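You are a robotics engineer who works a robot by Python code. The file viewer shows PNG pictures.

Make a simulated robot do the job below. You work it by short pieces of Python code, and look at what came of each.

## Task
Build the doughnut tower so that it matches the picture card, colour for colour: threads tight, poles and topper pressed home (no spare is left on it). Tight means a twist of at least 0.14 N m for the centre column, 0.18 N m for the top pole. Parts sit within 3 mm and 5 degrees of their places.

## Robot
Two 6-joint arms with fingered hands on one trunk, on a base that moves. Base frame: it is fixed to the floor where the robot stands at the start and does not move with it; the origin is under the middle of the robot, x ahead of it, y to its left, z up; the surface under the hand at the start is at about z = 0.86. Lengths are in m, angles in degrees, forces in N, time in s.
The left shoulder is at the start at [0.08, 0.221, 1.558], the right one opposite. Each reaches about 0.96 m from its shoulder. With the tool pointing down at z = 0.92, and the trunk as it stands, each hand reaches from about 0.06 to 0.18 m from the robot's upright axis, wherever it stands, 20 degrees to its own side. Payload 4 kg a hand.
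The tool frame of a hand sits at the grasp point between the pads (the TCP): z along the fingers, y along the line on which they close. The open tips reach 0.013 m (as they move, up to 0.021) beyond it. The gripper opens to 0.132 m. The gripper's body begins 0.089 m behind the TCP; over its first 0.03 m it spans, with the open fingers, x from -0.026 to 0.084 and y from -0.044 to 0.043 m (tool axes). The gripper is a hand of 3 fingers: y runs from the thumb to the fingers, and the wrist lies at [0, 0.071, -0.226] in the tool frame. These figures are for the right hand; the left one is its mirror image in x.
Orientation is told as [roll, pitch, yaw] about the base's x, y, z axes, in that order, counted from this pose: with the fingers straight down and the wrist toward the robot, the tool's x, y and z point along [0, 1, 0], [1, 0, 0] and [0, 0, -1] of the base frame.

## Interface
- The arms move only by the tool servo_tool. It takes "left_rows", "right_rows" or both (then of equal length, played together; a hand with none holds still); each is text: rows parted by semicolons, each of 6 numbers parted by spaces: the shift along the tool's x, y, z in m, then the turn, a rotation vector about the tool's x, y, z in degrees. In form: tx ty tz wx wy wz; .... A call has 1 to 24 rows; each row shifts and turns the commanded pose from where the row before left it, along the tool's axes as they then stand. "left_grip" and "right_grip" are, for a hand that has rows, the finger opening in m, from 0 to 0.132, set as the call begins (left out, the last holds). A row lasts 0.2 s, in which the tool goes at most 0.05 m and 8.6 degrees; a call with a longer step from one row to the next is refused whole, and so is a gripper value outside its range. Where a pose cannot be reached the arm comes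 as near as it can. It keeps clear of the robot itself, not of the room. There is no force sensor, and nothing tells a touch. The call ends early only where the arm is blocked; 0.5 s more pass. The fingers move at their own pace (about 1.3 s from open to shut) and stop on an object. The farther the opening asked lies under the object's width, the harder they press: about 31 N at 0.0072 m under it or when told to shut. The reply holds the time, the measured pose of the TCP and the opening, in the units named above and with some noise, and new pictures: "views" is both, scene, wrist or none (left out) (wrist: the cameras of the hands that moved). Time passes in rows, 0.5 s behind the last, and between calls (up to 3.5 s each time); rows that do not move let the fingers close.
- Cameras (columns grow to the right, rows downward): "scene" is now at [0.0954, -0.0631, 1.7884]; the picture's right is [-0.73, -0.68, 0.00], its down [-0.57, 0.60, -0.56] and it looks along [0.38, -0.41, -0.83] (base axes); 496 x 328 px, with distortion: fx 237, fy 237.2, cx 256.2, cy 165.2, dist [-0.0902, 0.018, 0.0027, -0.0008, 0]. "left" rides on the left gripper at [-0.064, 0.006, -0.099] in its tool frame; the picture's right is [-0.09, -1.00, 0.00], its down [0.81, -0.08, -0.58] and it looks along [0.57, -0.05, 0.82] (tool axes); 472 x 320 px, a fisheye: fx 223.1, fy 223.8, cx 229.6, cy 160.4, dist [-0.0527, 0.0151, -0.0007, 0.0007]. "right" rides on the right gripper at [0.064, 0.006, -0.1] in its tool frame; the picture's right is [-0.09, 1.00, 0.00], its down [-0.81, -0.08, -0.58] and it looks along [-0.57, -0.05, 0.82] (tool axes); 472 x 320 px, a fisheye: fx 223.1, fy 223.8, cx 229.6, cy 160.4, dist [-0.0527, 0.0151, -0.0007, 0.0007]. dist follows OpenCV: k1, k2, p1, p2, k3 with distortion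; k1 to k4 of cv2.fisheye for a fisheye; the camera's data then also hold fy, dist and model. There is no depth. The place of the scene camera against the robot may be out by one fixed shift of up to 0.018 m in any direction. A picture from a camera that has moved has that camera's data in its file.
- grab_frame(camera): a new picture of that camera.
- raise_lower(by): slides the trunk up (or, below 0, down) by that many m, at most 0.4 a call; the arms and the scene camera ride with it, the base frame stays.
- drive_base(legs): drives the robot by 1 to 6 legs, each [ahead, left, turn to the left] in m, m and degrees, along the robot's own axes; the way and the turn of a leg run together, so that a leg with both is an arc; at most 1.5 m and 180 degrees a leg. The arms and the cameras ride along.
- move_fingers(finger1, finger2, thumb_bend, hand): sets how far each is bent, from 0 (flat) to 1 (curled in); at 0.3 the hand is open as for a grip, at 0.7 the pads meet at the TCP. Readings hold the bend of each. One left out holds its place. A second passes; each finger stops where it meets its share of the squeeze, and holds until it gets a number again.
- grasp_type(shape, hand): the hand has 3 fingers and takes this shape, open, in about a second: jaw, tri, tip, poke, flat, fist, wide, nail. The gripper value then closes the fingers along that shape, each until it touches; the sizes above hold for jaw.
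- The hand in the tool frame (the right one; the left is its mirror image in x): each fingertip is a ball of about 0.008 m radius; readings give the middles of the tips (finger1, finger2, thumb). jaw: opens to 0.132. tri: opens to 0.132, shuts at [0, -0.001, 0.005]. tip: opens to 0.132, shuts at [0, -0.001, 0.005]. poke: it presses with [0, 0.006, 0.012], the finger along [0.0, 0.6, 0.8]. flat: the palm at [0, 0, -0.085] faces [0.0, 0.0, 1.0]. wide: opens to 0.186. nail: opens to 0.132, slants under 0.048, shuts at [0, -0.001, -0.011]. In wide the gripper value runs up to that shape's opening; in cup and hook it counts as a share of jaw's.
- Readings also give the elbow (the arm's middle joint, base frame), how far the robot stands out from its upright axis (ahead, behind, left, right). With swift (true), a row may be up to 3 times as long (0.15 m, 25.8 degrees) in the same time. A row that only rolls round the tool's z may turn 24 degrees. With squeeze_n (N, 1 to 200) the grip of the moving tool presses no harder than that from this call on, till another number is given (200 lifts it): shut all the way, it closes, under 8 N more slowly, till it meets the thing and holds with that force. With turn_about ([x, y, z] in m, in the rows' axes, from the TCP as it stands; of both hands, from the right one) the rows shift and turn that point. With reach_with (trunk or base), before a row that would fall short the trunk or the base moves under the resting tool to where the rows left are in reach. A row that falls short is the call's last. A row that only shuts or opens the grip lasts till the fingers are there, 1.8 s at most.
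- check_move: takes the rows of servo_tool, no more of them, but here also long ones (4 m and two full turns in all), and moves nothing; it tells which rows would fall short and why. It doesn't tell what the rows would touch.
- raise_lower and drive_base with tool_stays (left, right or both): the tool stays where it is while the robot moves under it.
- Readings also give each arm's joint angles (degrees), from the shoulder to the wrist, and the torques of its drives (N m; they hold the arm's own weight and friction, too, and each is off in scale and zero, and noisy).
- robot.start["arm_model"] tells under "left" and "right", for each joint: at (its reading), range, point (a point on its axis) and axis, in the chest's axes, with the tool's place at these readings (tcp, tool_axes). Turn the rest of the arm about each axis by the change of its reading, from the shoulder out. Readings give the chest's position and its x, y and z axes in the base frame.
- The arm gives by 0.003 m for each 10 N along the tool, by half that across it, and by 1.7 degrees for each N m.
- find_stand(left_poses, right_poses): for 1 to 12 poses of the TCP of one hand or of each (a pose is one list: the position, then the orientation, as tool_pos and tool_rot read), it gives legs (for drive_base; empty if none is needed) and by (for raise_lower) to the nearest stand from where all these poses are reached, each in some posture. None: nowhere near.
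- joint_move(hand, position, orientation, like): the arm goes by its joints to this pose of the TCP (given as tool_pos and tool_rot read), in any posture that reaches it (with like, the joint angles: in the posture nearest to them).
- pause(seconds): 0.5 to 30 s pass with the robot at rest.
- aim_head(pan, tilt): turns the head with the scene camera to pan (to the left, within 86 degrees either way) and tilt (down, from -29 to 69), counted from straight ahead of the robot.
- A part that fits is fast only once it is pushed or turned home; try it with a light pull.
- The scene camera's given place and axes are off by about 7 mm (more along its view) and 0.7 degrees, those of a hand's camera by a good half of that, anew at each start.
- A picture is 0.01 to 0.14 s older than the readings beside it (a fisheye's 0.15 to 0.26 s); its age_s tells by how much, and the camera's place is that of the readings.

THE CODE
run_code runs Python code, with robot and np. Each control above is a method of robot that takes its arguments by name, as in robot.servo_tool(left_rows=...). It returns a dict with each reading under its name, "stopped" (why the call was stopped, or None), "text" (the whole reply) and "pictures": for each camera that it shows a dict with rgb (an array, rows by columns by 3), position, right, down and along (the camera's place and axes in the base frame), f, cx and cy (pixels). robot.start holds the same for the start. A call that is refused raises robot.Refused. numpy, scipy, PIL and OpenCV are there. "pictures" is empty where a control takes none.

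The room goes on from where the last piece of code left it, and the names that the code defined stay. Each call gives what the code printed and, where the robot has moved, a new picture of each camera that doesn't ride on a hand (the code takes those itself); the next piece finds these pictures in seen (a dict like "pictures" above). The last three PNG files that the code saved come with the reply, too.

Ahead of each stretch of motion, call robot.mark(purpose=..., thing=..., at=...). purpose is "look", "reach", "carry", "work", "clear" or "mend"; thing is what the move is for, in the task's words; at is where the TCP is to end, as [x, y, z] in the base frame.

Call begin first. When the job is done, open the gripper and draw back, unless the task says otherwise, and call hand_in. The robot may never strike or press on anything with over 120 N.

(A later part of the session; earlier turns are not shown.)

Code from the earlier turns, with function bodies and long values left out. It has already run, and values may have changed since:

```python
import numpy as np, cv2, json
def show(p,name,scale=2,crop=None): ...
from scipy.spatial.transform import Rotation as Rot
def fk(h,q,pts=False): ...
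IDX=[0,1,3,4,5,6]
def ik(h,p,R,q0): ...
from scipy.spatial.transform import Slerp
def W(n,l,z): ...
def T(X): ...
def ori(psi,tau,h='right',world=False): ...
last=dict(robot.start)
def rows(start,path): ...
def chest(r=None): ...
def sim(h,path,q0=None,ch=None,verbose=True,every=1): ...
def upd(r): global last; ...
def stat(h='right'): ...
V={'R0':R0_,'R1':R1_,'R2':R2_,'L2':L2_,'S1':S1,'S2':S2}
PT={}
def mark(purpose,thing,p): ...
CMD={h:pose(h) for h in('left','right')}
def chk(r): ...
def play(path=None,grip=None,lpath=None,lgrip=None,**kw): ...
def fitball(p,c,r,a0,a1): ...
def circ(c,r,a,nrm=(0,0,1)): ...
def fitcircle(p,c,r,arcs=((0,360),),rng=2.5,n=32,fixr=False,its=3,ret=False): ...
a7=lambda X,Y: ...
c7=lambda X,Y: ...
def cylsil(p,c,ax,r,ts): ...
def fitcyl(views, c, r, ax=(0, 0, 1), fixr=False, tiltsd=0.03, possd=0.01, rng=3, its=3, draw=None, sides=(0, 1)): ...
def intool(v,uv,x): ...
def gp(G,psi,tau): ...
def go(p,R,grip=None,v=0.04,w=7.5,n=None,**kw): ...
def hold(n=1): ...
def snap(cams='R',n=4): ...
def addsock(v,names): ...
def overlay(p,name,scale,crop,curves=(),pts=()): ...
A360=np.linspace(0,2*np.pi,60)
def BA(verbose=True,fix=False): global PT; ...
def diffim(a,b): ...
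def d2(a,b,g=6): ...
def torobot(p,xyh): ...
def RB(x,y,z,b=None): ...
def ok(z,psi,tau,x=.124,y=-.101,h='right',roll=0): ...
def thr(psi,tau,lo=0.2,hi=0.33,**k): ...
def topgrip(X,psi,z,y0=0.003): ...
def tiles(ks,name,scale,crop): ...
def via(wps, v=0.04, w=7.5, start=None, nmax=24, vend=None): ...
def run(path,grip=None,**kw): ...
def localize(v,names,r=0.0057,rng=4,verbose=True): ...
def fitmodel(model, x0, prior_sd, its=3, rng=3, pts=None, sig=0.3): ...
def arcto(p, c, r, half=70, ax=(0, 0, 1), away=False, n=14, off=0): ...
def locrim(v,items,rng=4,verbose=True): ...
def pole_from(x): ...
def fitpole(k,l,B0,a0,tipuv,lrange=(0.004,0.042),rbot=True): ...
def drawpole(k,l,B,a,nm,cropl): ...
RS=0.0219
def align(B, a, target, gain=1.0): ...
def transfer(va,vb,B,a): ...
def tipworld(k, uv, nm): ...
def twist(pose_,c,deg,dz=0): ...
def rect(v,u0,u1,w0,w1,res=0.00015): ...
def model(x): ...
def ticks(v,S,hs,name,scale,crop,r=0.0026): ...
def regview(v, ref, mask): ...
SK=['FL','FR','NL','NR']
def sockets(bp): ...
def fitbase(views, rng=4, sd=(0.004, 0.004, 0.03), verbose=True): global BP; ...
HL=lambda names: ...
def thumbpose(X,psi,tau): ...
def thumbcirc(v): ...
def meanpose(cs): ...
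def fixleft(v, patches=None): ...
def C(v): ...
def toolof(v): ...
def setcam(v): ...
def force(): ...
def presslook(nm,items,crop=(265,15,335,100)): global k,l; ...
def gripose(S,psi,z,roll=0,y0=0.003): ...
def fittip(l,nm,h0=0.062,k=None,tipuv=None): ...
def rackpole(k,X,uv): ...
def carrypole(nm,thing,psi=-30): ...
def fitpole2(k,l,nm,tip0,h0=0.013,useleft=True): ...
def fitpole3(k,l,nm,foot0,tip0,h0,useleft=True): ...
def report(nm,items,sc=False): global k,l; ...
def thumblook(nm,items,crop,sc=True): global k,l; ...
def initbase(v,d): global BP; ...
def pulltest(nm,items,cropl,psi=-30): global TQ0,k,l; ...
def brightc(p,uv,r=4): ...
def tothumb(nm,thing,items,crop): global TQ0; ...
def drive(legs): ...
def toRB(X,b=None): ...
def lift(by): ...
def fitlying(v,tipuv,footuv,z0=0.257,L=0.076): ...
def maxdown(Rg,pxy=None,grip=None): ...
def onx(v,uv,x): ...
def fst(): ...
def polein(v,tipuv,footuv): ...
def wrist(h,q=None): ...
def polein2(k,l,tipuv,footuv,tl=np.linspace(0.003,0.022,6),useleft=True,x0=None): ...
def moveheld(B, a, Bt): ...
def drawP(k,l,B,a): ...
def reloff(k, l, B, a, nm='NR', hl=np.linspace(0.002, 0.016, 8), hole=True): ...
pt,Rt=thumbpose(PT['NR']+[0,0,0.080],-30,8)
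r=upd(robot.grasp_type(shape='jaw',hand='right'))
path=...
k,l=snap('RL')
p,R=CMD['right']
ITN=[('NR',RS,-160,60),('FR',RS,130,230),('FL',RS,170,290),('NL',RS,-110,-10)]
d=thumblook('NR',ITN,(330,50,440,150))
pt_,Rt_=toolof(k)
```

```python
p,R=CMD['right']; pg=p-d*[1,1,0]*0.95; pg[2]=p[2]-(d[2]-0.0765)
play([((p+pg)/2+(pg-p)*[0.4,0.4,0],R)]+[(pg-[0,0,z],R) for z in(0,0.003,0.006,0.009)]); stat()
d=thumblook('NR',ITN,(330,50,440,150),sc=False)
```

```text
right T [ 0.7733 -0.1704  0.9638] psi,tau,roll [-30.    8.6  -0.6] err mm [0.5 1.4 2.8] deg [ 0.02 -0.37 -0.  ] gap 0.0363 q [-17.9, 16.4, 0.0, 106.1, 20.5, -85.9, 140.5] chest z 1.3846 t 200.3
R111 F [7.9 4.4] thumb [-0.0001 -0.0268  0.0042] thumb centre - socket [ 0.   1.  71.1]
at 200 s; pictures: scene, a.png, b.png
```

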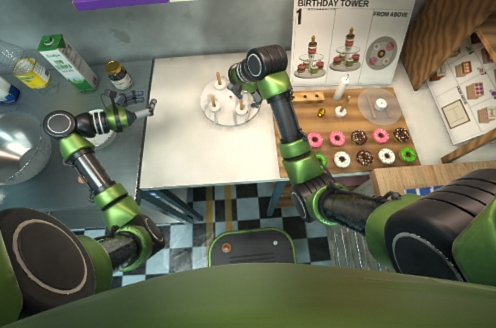

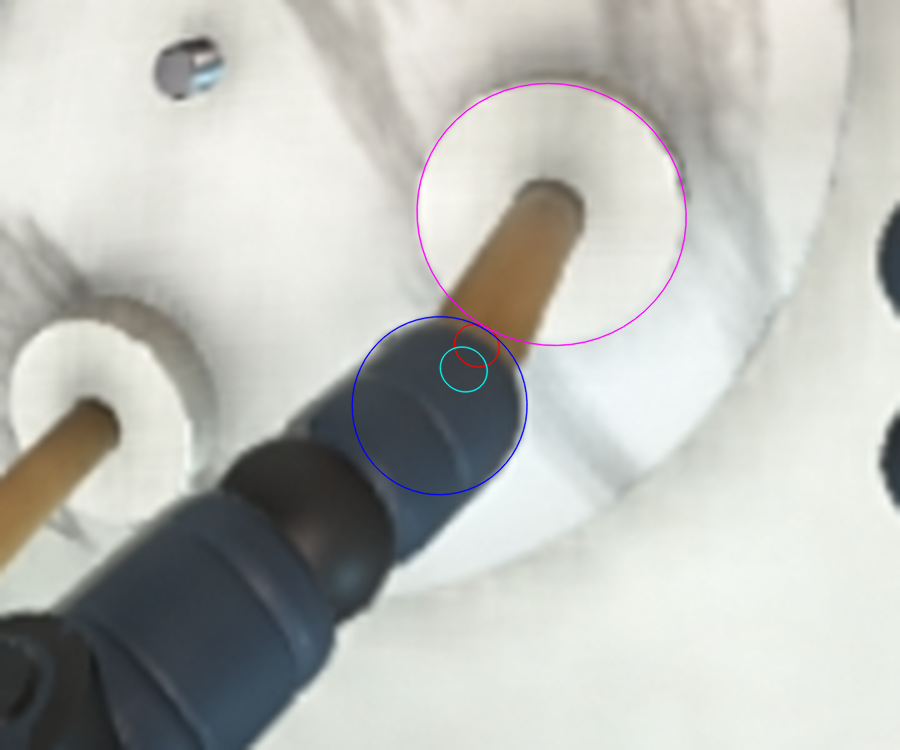

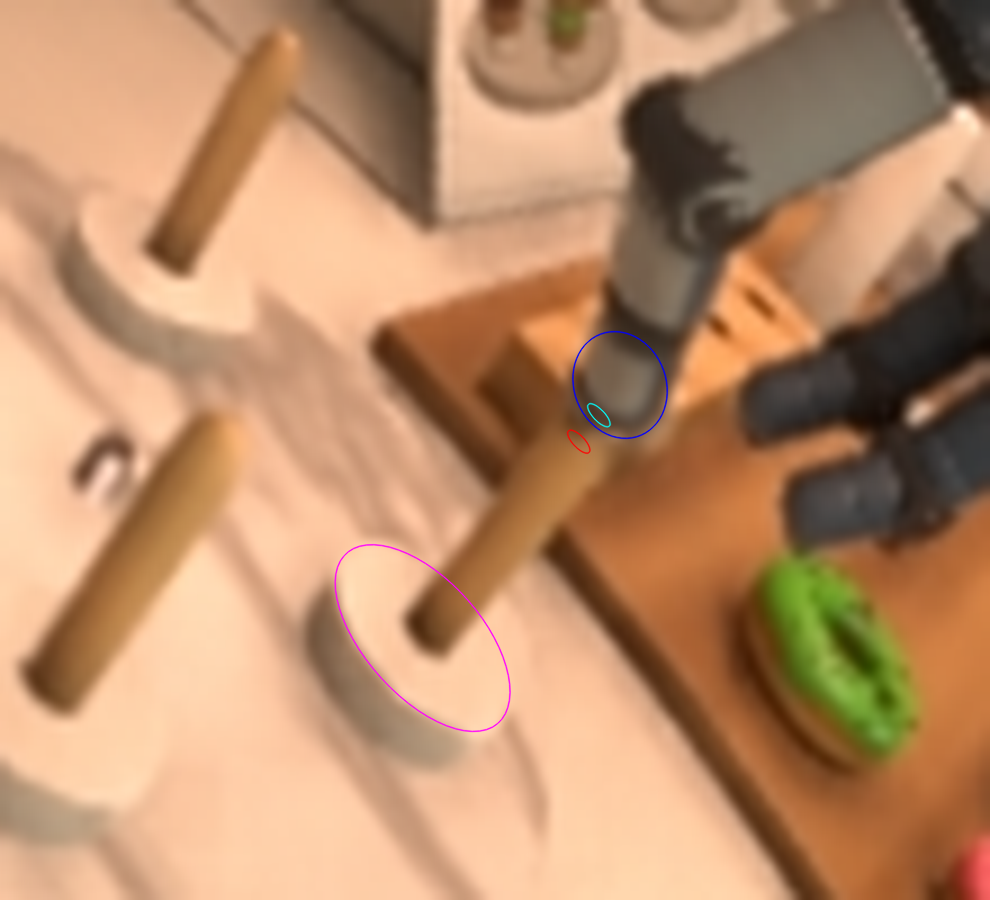

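```python
p,R=CMD['right']
play([(p-[0,0,z],R) for z in(0.003,0.006,0.009,0.012)]); stat()
d=thumblook('NR',ITN,(330,50,440,150),sc=False)
```

```text
right T [ 0.7749 -0.1689  0.9626] psi,tau,roll [-29.9   8.9  -2. ] err mm [ 2.   2.9 13.6] deg [ 1.08 -1.33  0.09] gap 0.037 q [-17.6, 15.8, 0.0, 105.9, 21.3, -84.1, 139.8] chest z 1.3843 t 201.7
R112 F [26.3 18.3] thumb [-0.0001 -0.0256  0.0034] thumb centre - socket [ 0.5  2.  70. ]
at 202 s; pictures: scene, a.png, b.png
```

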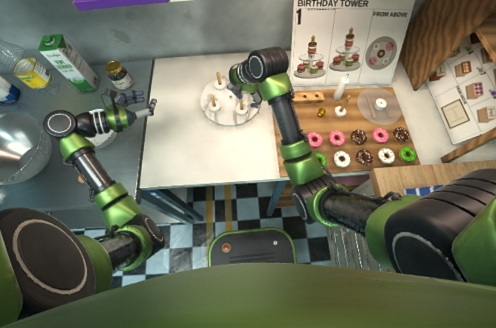

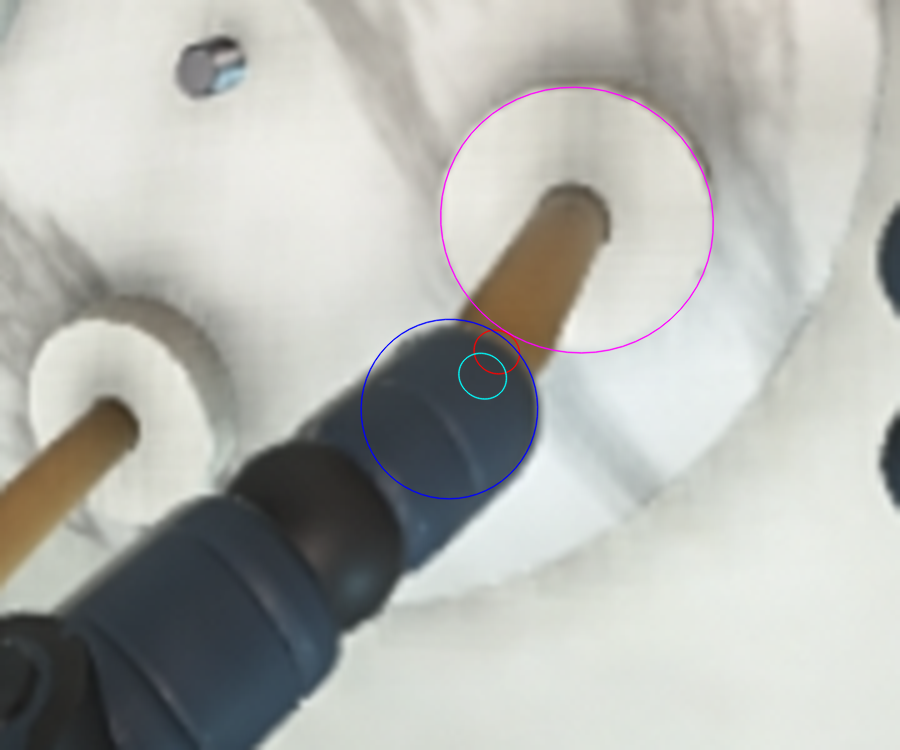

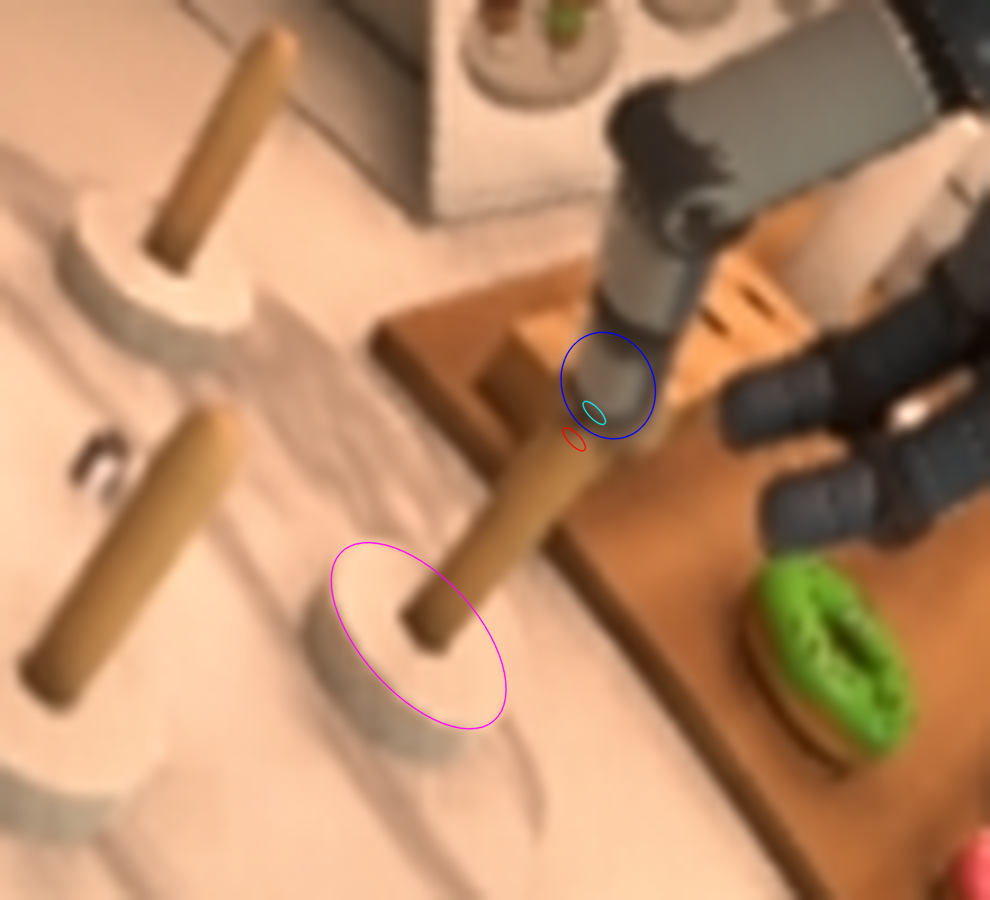

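```python
pulltest('NR',[('NR',RS,-100,30),('FR',RS,130,230),('NL',RS,-110,-10)],(350,70,425,145)); stat()
```

```text
off [-1.0506 -1.8447 -1.6911]
[[0.0128, 0.0081, 0.006], [-0.0119, 0.0071, 0.0057], [0.0004, -0.0111, 0.0046]]
[[0.0128, 0.0081, 0.006], [-0.0119, 0.0071, 0.0057], [0.0004, -0.0111, 0.0046]] [-2.7 -2.2]
right T [ 0.7878 -0.1473  0.9431] psi,tau,roll [-29.9   0.    0. ] err mm [-0.5 -0.7 -0.9] deg [0.  0.  0.1] gap 0.0006 q [-17.2, 21.6, 0.0, 95.2, 25.9, -85.3, 142.7] chest z 1.3855 t 207.8
at 208 s; pictures: scene, a.png, b.png
```

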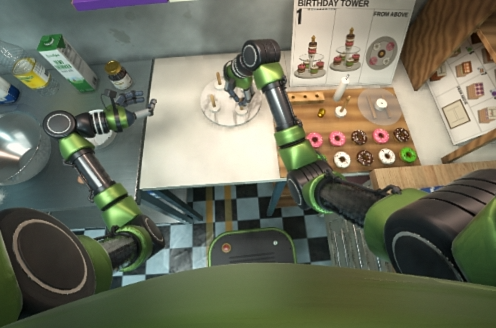

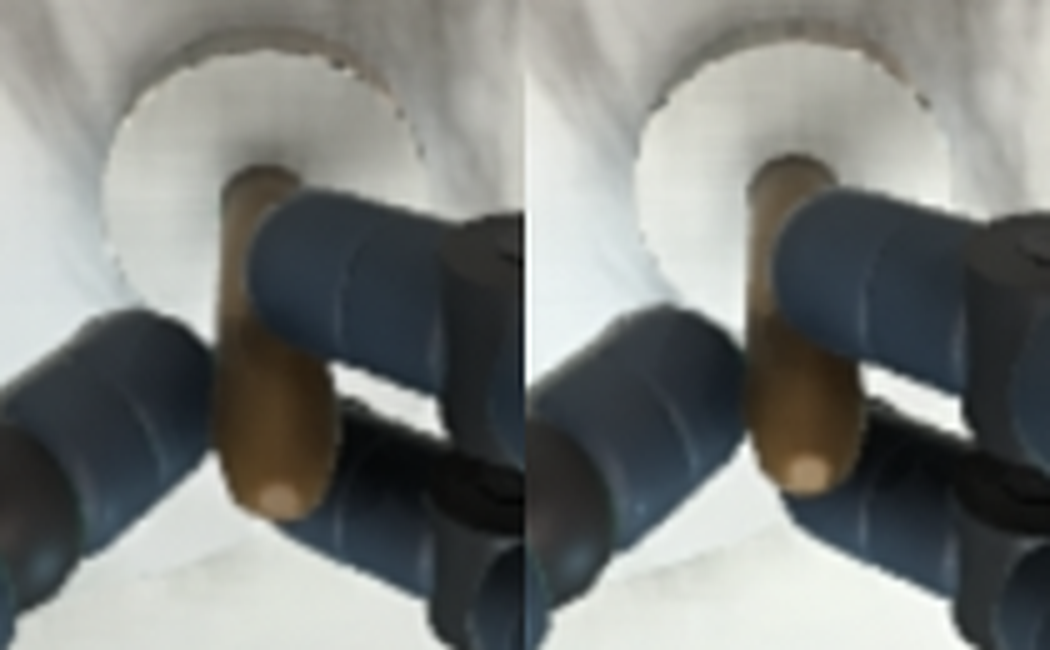

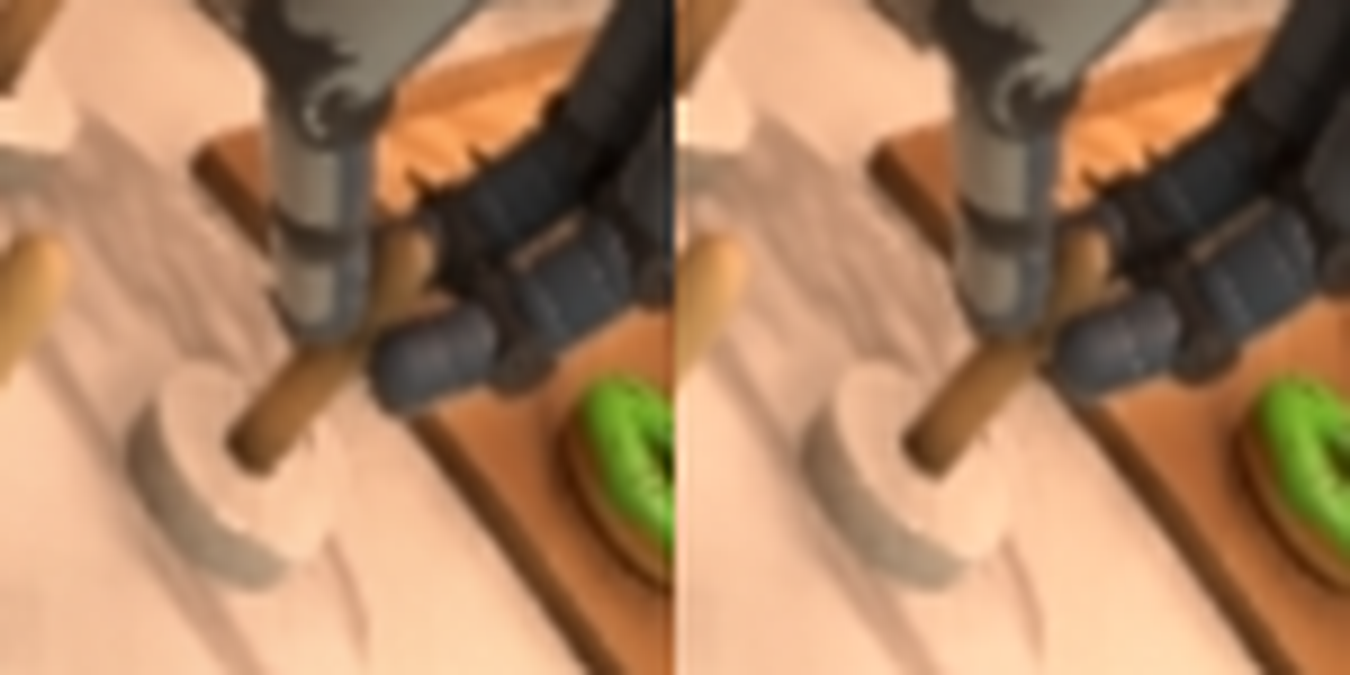

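```python
def torsil(p,c,ph,Rm=0.0185,a=0.0095,b=0.012,ax=(0,0,1),inner=False):
    ax=np.array(ax,float); ax/=np.linalg.norm(ax); er=circ(np.zeros(3),1,ph,ax); X=c+Rm*er
    for _ in range(2):
        d=X-p['position']; d/=np.linalg.norm(d,axis=1)[:,None]
        t=np.arctan(-((d*er).sum(1)/a)/((d@ax)/b))+(np.pi if inner else 0)
        X=c+(Rm+a*np.cos(t))[:,None]*er+np.outer(b*np.sin(t),ax)
    return X
DN={'g0':W(0.731,-0.310,0.88)}
for i,(nm,l_) in enumerate(zip(['pA0','pA1','pA2','cA3','pA4','cA5'],[-0.309,-0.388,-0.468,-0.547,-0.627,-0.706])): DN[nm]=W(0.641,l_,0.88)
for i,(nm,l_) in enumerate(zip(['wB0','gB1','wB2','cB3','wB4','gB5'],[-0.308,-0.389,-0.468,-0.549,-0.626,-0.705])): DN[nm]=W(0.562,l_,0.88)
overlay(C('R110'),'a.png',7,(330,30,472,200),[torsil(C('R110'),DN[n_],A360,inner=i) for n_ in('g0','pA0','pA1','gB1') for i in(False,True)])
overlay(C('R102'),'b.png',8,(290,85,472,180),[torsil(C('R102'),DN[n_],A360) for n_ in DN])
overlay(C('R103'),'c.png',10,(385,225,450,305),[torsil(C('R103'),DN['g0'],A360,inner=i) for i in(False,True)])
```

```text
at 208 s; pictures: a.png, b.png, c.png
```

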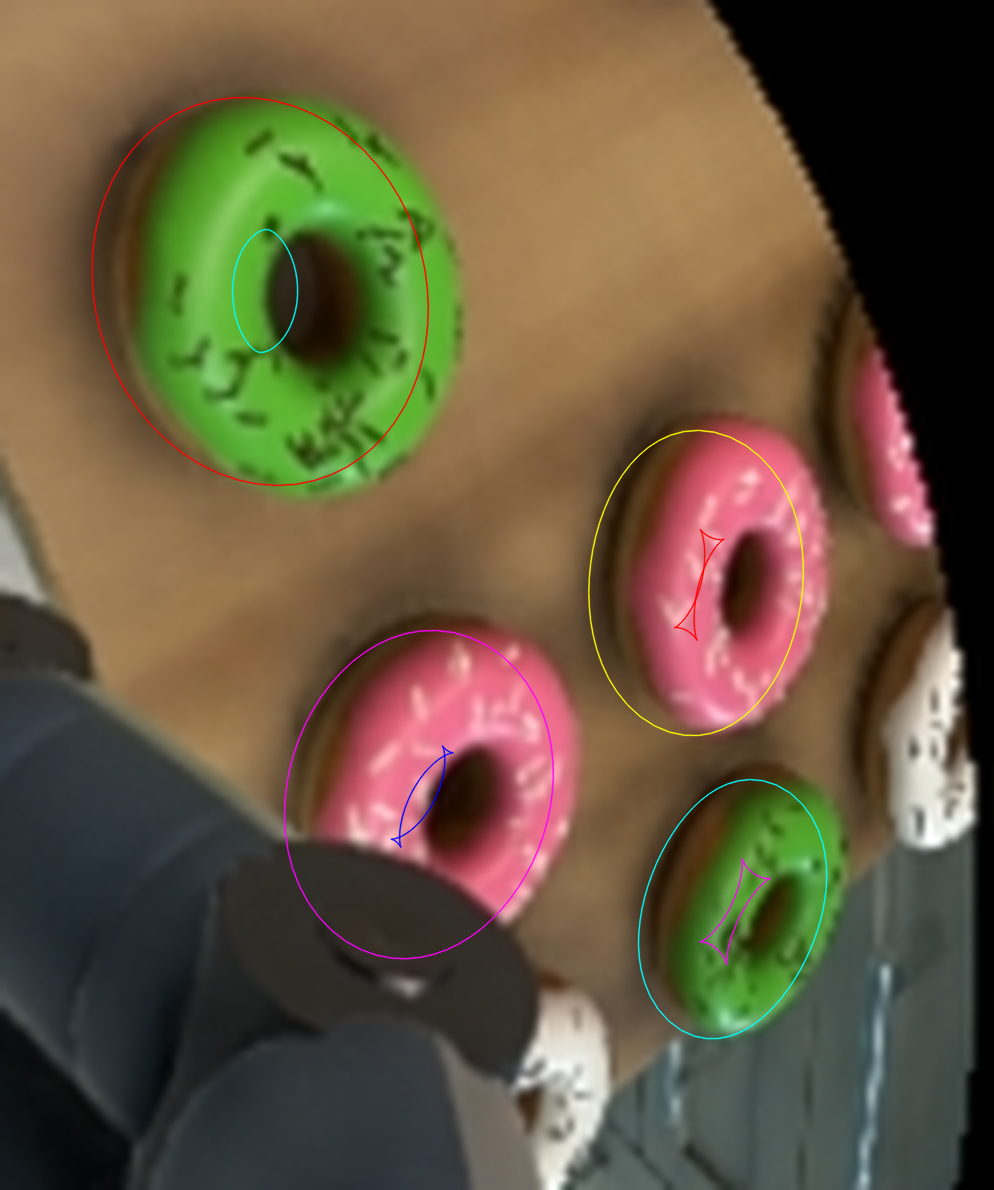

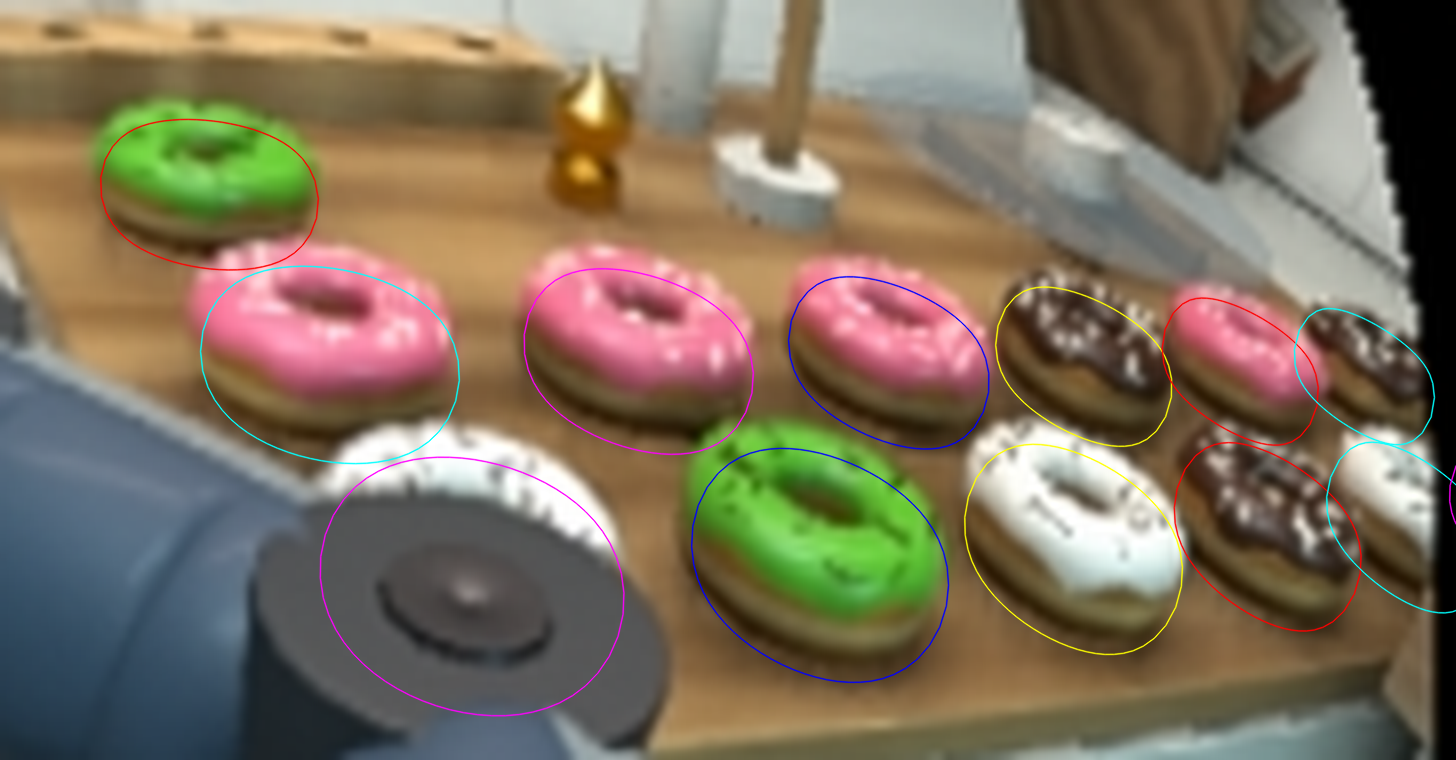

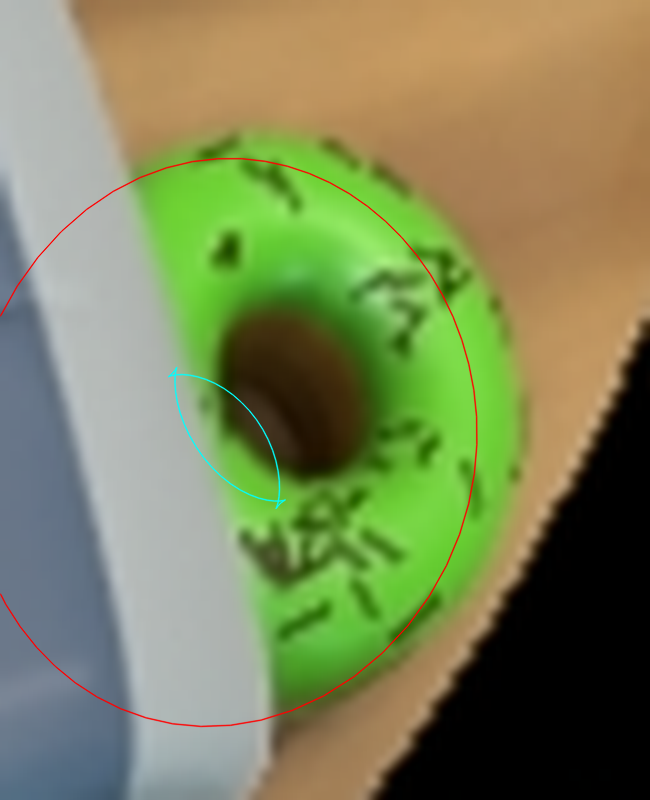

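```python
def azim(p,c): 
    d=T(p['position']-c); return np.degrees(np.arctan2(d[1],d[0]))
def arcs(p,c,a0,a1,n=16): return np.radians(azim(p,c)+np.linspace(a0,a1,n))
def fitdn(obs,c0,shape=(0.0185,0.0095,0.012),sd=(1e-5,1e-5,1e-5),sdc=(0.005,0.005,0.005),rng=4):
    def model(x): return [(C(v),torsil(C(v),x[:3],arcs(C(v),c0,a0,a1),*x[3:6],inner=inn)) for v,a0,a1,inn in obs]
    x,res,E=fitmodel(model,np.r_[c0,shape],list(sdc)+list(sd),rng=rng,its=5); return x,res
x,res=fitdn([('R110',70,290,False),('R102',70,290,False),('R103',110,250,False),('R110',-50,50,True),('R103',-50,40,True),('L110',70,290,False),('R102',-40,40,False)],W(0.731,-0.310,0.8855),sd=(.002,.002,.003))
print(T(x[:3]).round(4),x[3:].round(4),res); xg=x
for nm in('pA1','gB1'):
    x,res=fitdn([('R110',90,270,False),('R102',80,270,False),('R110',-50,50,True),('R102',-40,40,False)],DN[nm]+[0,0,0.0055],sd=(.002,.002,.003)); print(nm,T(x[:3]).round(4),x[3:].round(4),res)
overlay(C('R110'),'a.png',12,(335,35,405,110),[torsil(C('R110'),xg[:3],A360,*xg[3:],inner=i) for i in(False,True)])
overlay(C('R102'),'b.png',20,(295,90,335,122),[torsil(C('R102'),xg[:3],A360,*xg[3:],inner=i) for i in(False,)])
# tray top: corner near the marble, in several views
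show(V['R110'],'c.png',2)
```

```text
[ 0.7293 -0.3109  0.8837] [0.0182 0.0101 0.0125] [0.9, 0.94, 0.81, 0.67, 0.5, 0.65, 1.07]
pA1 [ 0.6443 -0.39    0.8832] [0.018  0.0109 0.0142] [0.69, 0.72, 0.12, 0.27]
gB1 [ 0.566  -0.3894  0.8843] [0.0176 0.0107 0.0116] [0.67, 0.76, 0.29, 0.06]
at 208 s; pictures: a.png, b.png, c.png
```

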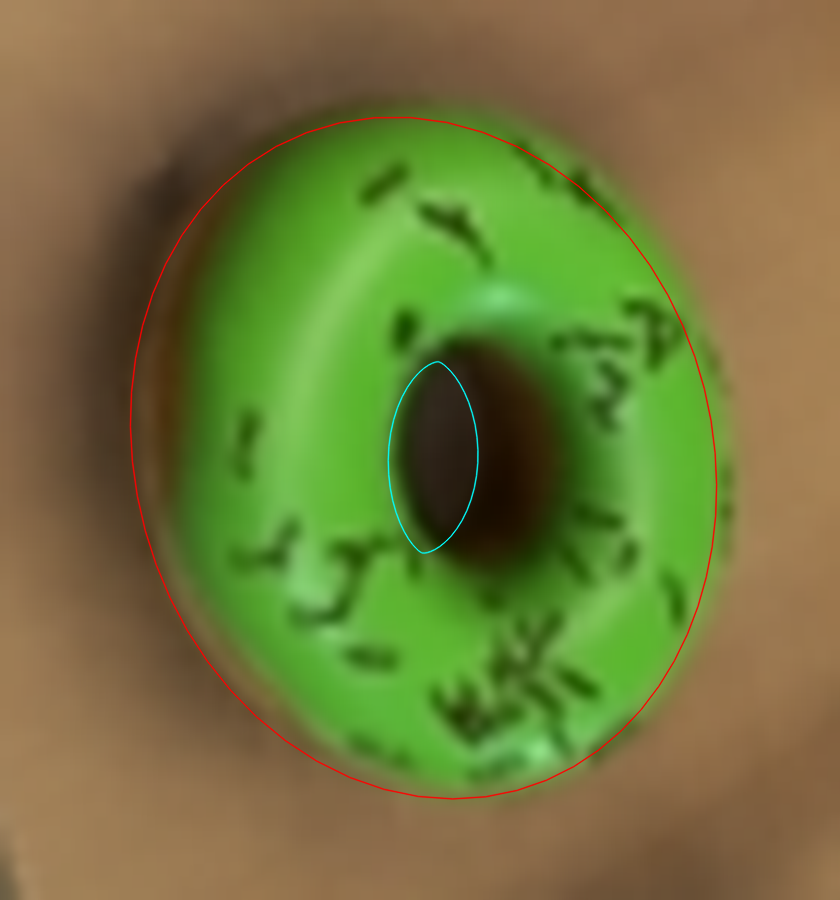

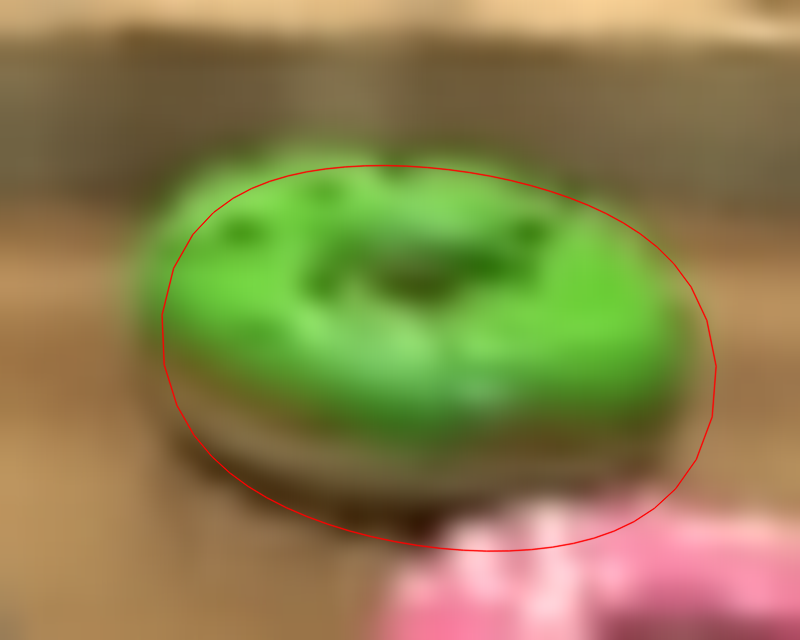

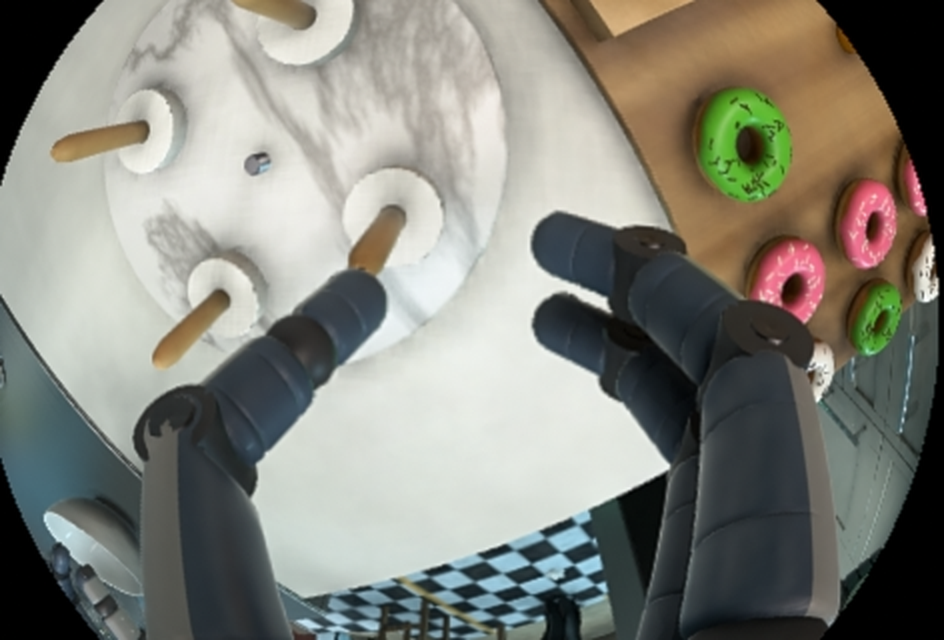

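```python
ZT=0.872; DS=(0.0184,0.0101,0.0118)
for n_ in DN: DN[n_]=DN[n_]+W(0.002,-0.001,0); DN[n_][2]=0.884
DN['g0']=W(0.7295,-0.311,0.884)
def handsph(g,h='right'):
    gm=g*1000; a3=np.radians(50-0.31*gm); a2=np.radians(27-0.36*gm); S=[]
    for x,sg,r in((0.012,1,0.009),(-0.012,1,0.009),(0,-1,0.010)):
        t=np.array([0.0085+g/2,0.005]); d=t+0.0223*np.array([np.sin(a3),-np.cos(a3)]); p=d+0.0335*np.array([np.sin(a2),-np.cos(a2)]); m=np.array([0.035,-0.095])
        for A,B_,n,rr in((t,d,4,r),(d,p,5,r+0.0015),(p,m,5,r+0.003)):
            for u in np.linspace(0,1,n,endpoint=False): q=A+(B_-A)*u; S.append((x,sg*q[0],q[1],rr,0))
        an=a3-np.radians(40); q=t+(r-0.0008)*np.array([-np.sin(an),np.cos(an)]); S.append((x,sg*q[0],q[1],0.003,0))
    for y in(-0.025,0,0.025):
        for z in(-0.113,-0.125): S.append((0,y,z,0.028,1))
    for u in np.linspace(0,1,5): S.append((0,-0.024+0.095*u,-0.154-0.072*u,0.036,2))
    S.append((0,0.071,-0.226,0.048,3))
    for x,z in((0.068,-0.106),(0.05,-0.118)): S.append((x,0.006,z,0.02,4))
    S=np.array(S)
    if h=='left': S[:,0]*=-1
    return S
PARTN=['finger','palm','body','wrist','camera','forearm','held']
def sdbox(X,lo,hi):
    c=(np.array(lo)+hi)/2; q=np.abs(X-c)-(np.array(hi)-lo)/2; return np.linalg.norm(np.maximum(q,0),axis=1)+np.minimum(q.max(1),0)
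def sdcyl(X,c,r,z0,z1):
    q=np.stack([np.hypot(X[:,0]-c[0],X[:,1]-c[1])-r,np.abs(X[:,2]-(z0+z1)/2)-(z1-z0)/2],1); return np.linalg.norm(np.maximum(q,0),axis=1)+np.minimum(q.max(1),0)
def sdtor(X,c): return np.hypot(np.hypot(X[:,0]-c[0],X[:,1]-c[1])-0.0178,X[:,2]-c[2])-0.0112
ENV={'table':('box',(0.526,-1.2,0.8),(1.09,0.9,0.86)),'tray':('box',(0.526,-0.76,0.86),(0.865,-0.26,ZT)),'rack':('box',(0.80,-0.455,0.86),(0.84,-0.272,0.8925)),
 'counter':('box',(-1,-1.3,0),(0.512,-0.548,0.903)),'shelf':('box',(0.795,-0.85,1.277),(1.09,0.19,1.305)),'wall':('box',(1.09,-2,0),(1.3,2,2)),'card':('box',(0.89,-0.745,0.86),(1.05,-0.335,1.15)),
 'column':('cyl',(0.8165,-0.511),0.014,0.87,1.0),'toppole':('cyl',(0.7536,-0.5095),0.006,0.87,0.973),'topnut':('cyl',(0.7536,-0.5095),0.021,0.87,0.886),'topper':('cyl',(0.745,-0.44),0.011,0.87,0.92),
 'tier':('cyl',(0.765,-0.664),0.087,0.87,0.892),'hub':('cyl',(0.765,-0.664),0.02,0.87,0.905)}
def envd(X):
    X=T(X); o={}
    for n_,e in ENV.items(): o[n_]=sdbox(X,e[1],e[2]) if e[0]=='box' else sdcyl(X,*e[1:])
    for n_,c in DN.items(): o[n_]=sdtor(X,T(c))
    o['marble']=sdcyl(X,T(PT['CEN']),0.112,0.86,0.875)
    for n_ in SK: o['pole'+n_]=sdcyl(X,T(PT[n_]),0.006,0.87,0.952); o['sock'+n_]=sdcyl(X,T(PT[n_]),0.022,0.87,0.889)
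    return o
def clear(path,g,held=None,skip=(),h='right',thr=0.012,arm=True,start=None,sub=2):
    S=handsph(g,h); best={}; cp,cR=chest(); q=np.array(last[h+'_joint angles']); prev=start or CMD[h]; qm=[]
    if held is not None: S=np.vstack([S,np.c_[held,np.full(len(held),6)]])
    for i,(p,R) in enumerate(path):
        for u in np.arange(1,sub+1)/sub:
            pp=prev[0]+(p-prev[0])*u; RR=Slerp([0,1],Rot.from_matrix([prev[1],R]))(u).as_matrix()
            X=pp+S[:,:3]@RR.T; r=S[:,3]; kind=S[:,4]
            if arm and u==1:
                q,e=ik(h,cR.T@(p-cp),cR.T@R,q); qm.append(q)
                if e>1: print('IK short at',i,round(e,1),q[IDX].round(0))
                _,_,J=fk(h,q,True); A=cR@J[5]+cp; B_=cR@J[3]+cp; uu=np.linspace(0.1,1,8)
                X=np.vstack([X,A+np.outer(uu,B_-A)]); r=np.r_[r,0.043+0.015*uu]; kind=np.r_[kind,[5]*8]
            for n_,d in envd(X).items():
                if n_ in skip: continue
                d=d-r; j=np.argmin(d)
                if d[j]<best.get(n_,(9,))[0]: best[n_]=(d[j],i,PARTN[int(kind[j])])
        prev=(p,R)
    print('rows',len(path),'near:',', '.join('%s %.0fmm(%d,%s)'%(n_,v[0]*1000,v[1],v[2]) for n_,v in sorted(best.items(),key=lambda t:t[1][0]) if v[0]<thr) or 'nothing', '' if not qm else 'q_end %s'%qm[-1][IDX].round(0))
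    return best
def dnpose(c,psi,dz=0.0,tau=0,y0=0.0012):
    R=ori(psi,tau); return np.array(c)+[0,0,dz]-R@np.array([0,y0,0.005]),R
for n_ in DN:
    for psi in(-45,):
        print(n_,end=' '); P_=dnpose(DN[n_],psi,0.001); clear([P_],0.068,start=P_,sub=1,thr=0.008)
for n_ in SK:
    print(n_,end=' '); P_=dnpose(PT[n_],-45,0.085); clear([P_],0.057,start=P_,sub=1,thr=0.04)
```

```text
g0 rows 1 near: tray 1mm(0,finger), g0 5mm(0,finger) q_end [  1.   6. 107.  27. -83. 139.]
pA0 rows 1 near: tray 1mm(0,finger), pA0 5mm(0,finger) q_end [  0.  -7. 121.  27. -84. 140.]
pA1 rows 1 near: tray 1mm(0,finger), pA1 5mm(0,finger), gB1 8mm(0,finger) q_end [ 14.  -6. 120.  34. -91. 129.]
pA2 rows 1 near: tray 1mm(0,finger), pA2 5mm(0,finger) q_end [ 27.  -1. 116.  38. -97. 119.]
cA3 rows 1 near: tray 1mm(0,finger), cA3 5mm(0,finger), cB3 7mm(0,finger) q_end [  37.    5.  109.   41. -103.  111.]
pA4 rows 1 near: tray 1mm(0,finger), pA4 5mm(0,finger) q_end [  45.   12.   99.   42. -106.  104.]
cA5 rows 1 near: tier -7mm(0,finger), tray 1mm(0,finger), cA5 5mm(0,finger) q_end [  52.   21.   86.   42. -107.   97.]
wB0 rows 1 near: tray 1mm(0,finger), wB0 5mm(0,finger) q_end [  0. -20. 132.  27. -83. 139.]
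gB1 rows 1 near: tray 1mm(0,finger), gB1 5mm(0,finger) q_end [ 19. -18. 131.  35. -92. 124.]
wB2 rows 1 near: tray 1mm(0,finger), wB2 5mm(0,finger) q_end [  34.  -12.  126.   40. -101.  114.]
cB3 rows 1 near: counter -4mm(0,finger), tray 1mm(0,finger), cB3 5mm(0,finger), wB4 6mm(0,finger) q_end [  46.   -4.  118.   43. -109.  106.]
wB4 rows 1 near: counter -4mm(0,finger), tray 1mm(0,finger), wB4 5mm(0,finger) q_end [  53.    5.  109.   44. -113.  100.]
gB5 rows 1 near: counter -4mm(0,finger), tray 1mm(0,finger), gB5 5mm(0,finger) q_end [  59.   14.   96.   43. -114.   93.]
FL rows 1 near: shelf 24mm(0,wrist), poleFL 29mm(0,finger) q_end [-22.  44.  62.  16. -70. 156.]
FR rows 1 near: shelf 24mm(0,wrist), poleFR 29mm(0,finger) q_end [-13.  35.  79.  20. -79. 151.]
NL rows 1 near: poleNL 29mm(0,finger), shelf 32mm(0,wrist) q_end [-28.  31.  86.  11. -78. 164.]
NR rows 1 near: poleNR 29mm(0,finger) q_end [-19.  23. 100.  16. -85. 158.]
at 208 s; pictures: none, as the robot has not moved
```

```python
p,R=CMD['right']; ph,Rh=dnpose(DN['g0'],-35,0.032)
path=via([(np.r_[p[:2],0.972],R),(np.r_[0.25*p[:2]+0.75*ph[:2],0.962],ori(-34,0)),(ph,Rh)])
clear(path,0.068)
mark('reach','green doughnut',dnpose(DN['g0'],-35,0.001)[0])
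play(path,0.068,squeeze_n=8); stat()
k,l=snap('RL'); fixleft(l); print(k)
overlay(C(k),'a.png',5,(110,30,370,240),[torsil(C(k),DN['g0'],A360,*DS,inner=i) for i in(False,True)])
fittip(l,'NR'); fittip(l,'NL'); fittip(l,'FL'); fittip(l,'FR')
```

```text
rows 8 near: poleNR 3mm(3,finger) q_end [  2.   9. 109.  32. -92. 133.]
right T [ 0.7293 -0.3097  0.9201] psi,tau,roll [-35.1  -0.1  -0.2] err mm [-0.9  0.3 -0.9] deg [ 0.22 -0.03 -0.1 ] gap 0.068 q [1.8, 8.0, 0.0, 110.1, 32.6, -92.5, 132.7] chest z 1.3855 t 209.9
R116
L116 NR tip h 61.1 tilt [0.7 0.2] [0.52, 0.86, 0.7]
L116 NL tip h 60.9 tilt [0.9 0.3] [0.2, 0.26, 0.55]
L116 FL tip h 62.9 tilt [0.4 0.3] [0.18, 0.13, 0.62]
L116 FR tip h 63.9 tilt [-0.5 -0.2] [0.07, 0.11, 0.33]
at 210 s; pictures: scene, a.png
```

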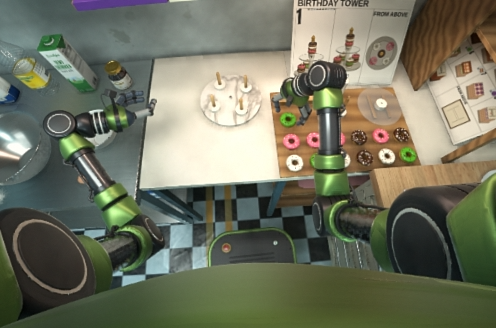

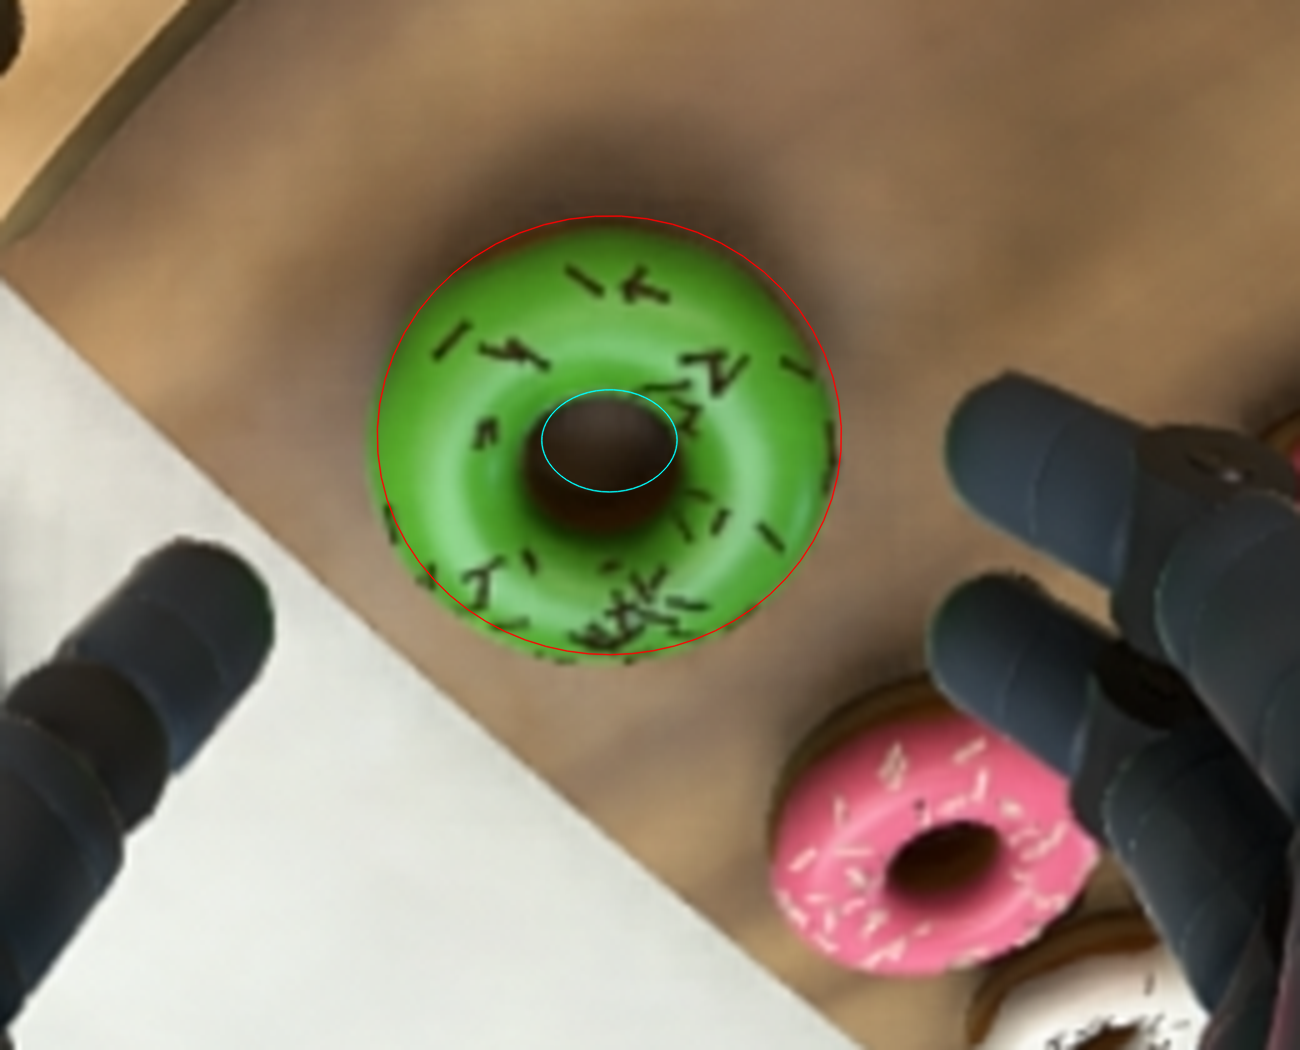

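```python
x,res=fitdn([(k,45,315,False),(k,-50,50,True),('R110',70,290,False),('R103',110,250,False),('R110',-50,50,True),('R103',-50,40,True),(l,70,290,False),('R102',90,270,False)],DN['g0']+[0,0,0.001],shape=DS,sd=(.001,.001,.001))
print(T(x[:3]).round(4),x[3:].round(4),res)
x,res=fitdn([(k,60,300,False),(k,-50,50,True)],DN['g0'],shape=DS,sd=(.001,.001,1e-5),sdc=(.005,.005,1e-5)); print(T(x[:3]).round(4),x[3:].round(4),res)
x,res=fitdn([(k,60,300,False),(k,-50,50,True)],DN['g0'],shape=DS); print(T(x[:3]).round(4),x[3:].round(4),res)
# tray top from its left edge seen in two views
show(V[k],'a.png',3); show(V[l],'b.png',8,(360,60,472,230)); show(V['R103'],'c.png',3)
```

```text
[ 0.7297 -0.3103  0.8866] [0.0185 0.0098 0.0096] [0.42, 0.33, 0.99, 0.7, 0.92, 0.44, 0.92, 0.59]
[ 0.729  -0.3096  0.884 ] [0.0189 0.0099 0.0118] [0.61, 0.21]
[ 0.73   -0.3104  0.8855] [0.0184 0.0101 0.0118] [0.62, 0.26]
at 210 s; pictures: a.png, b.png, c.png
```

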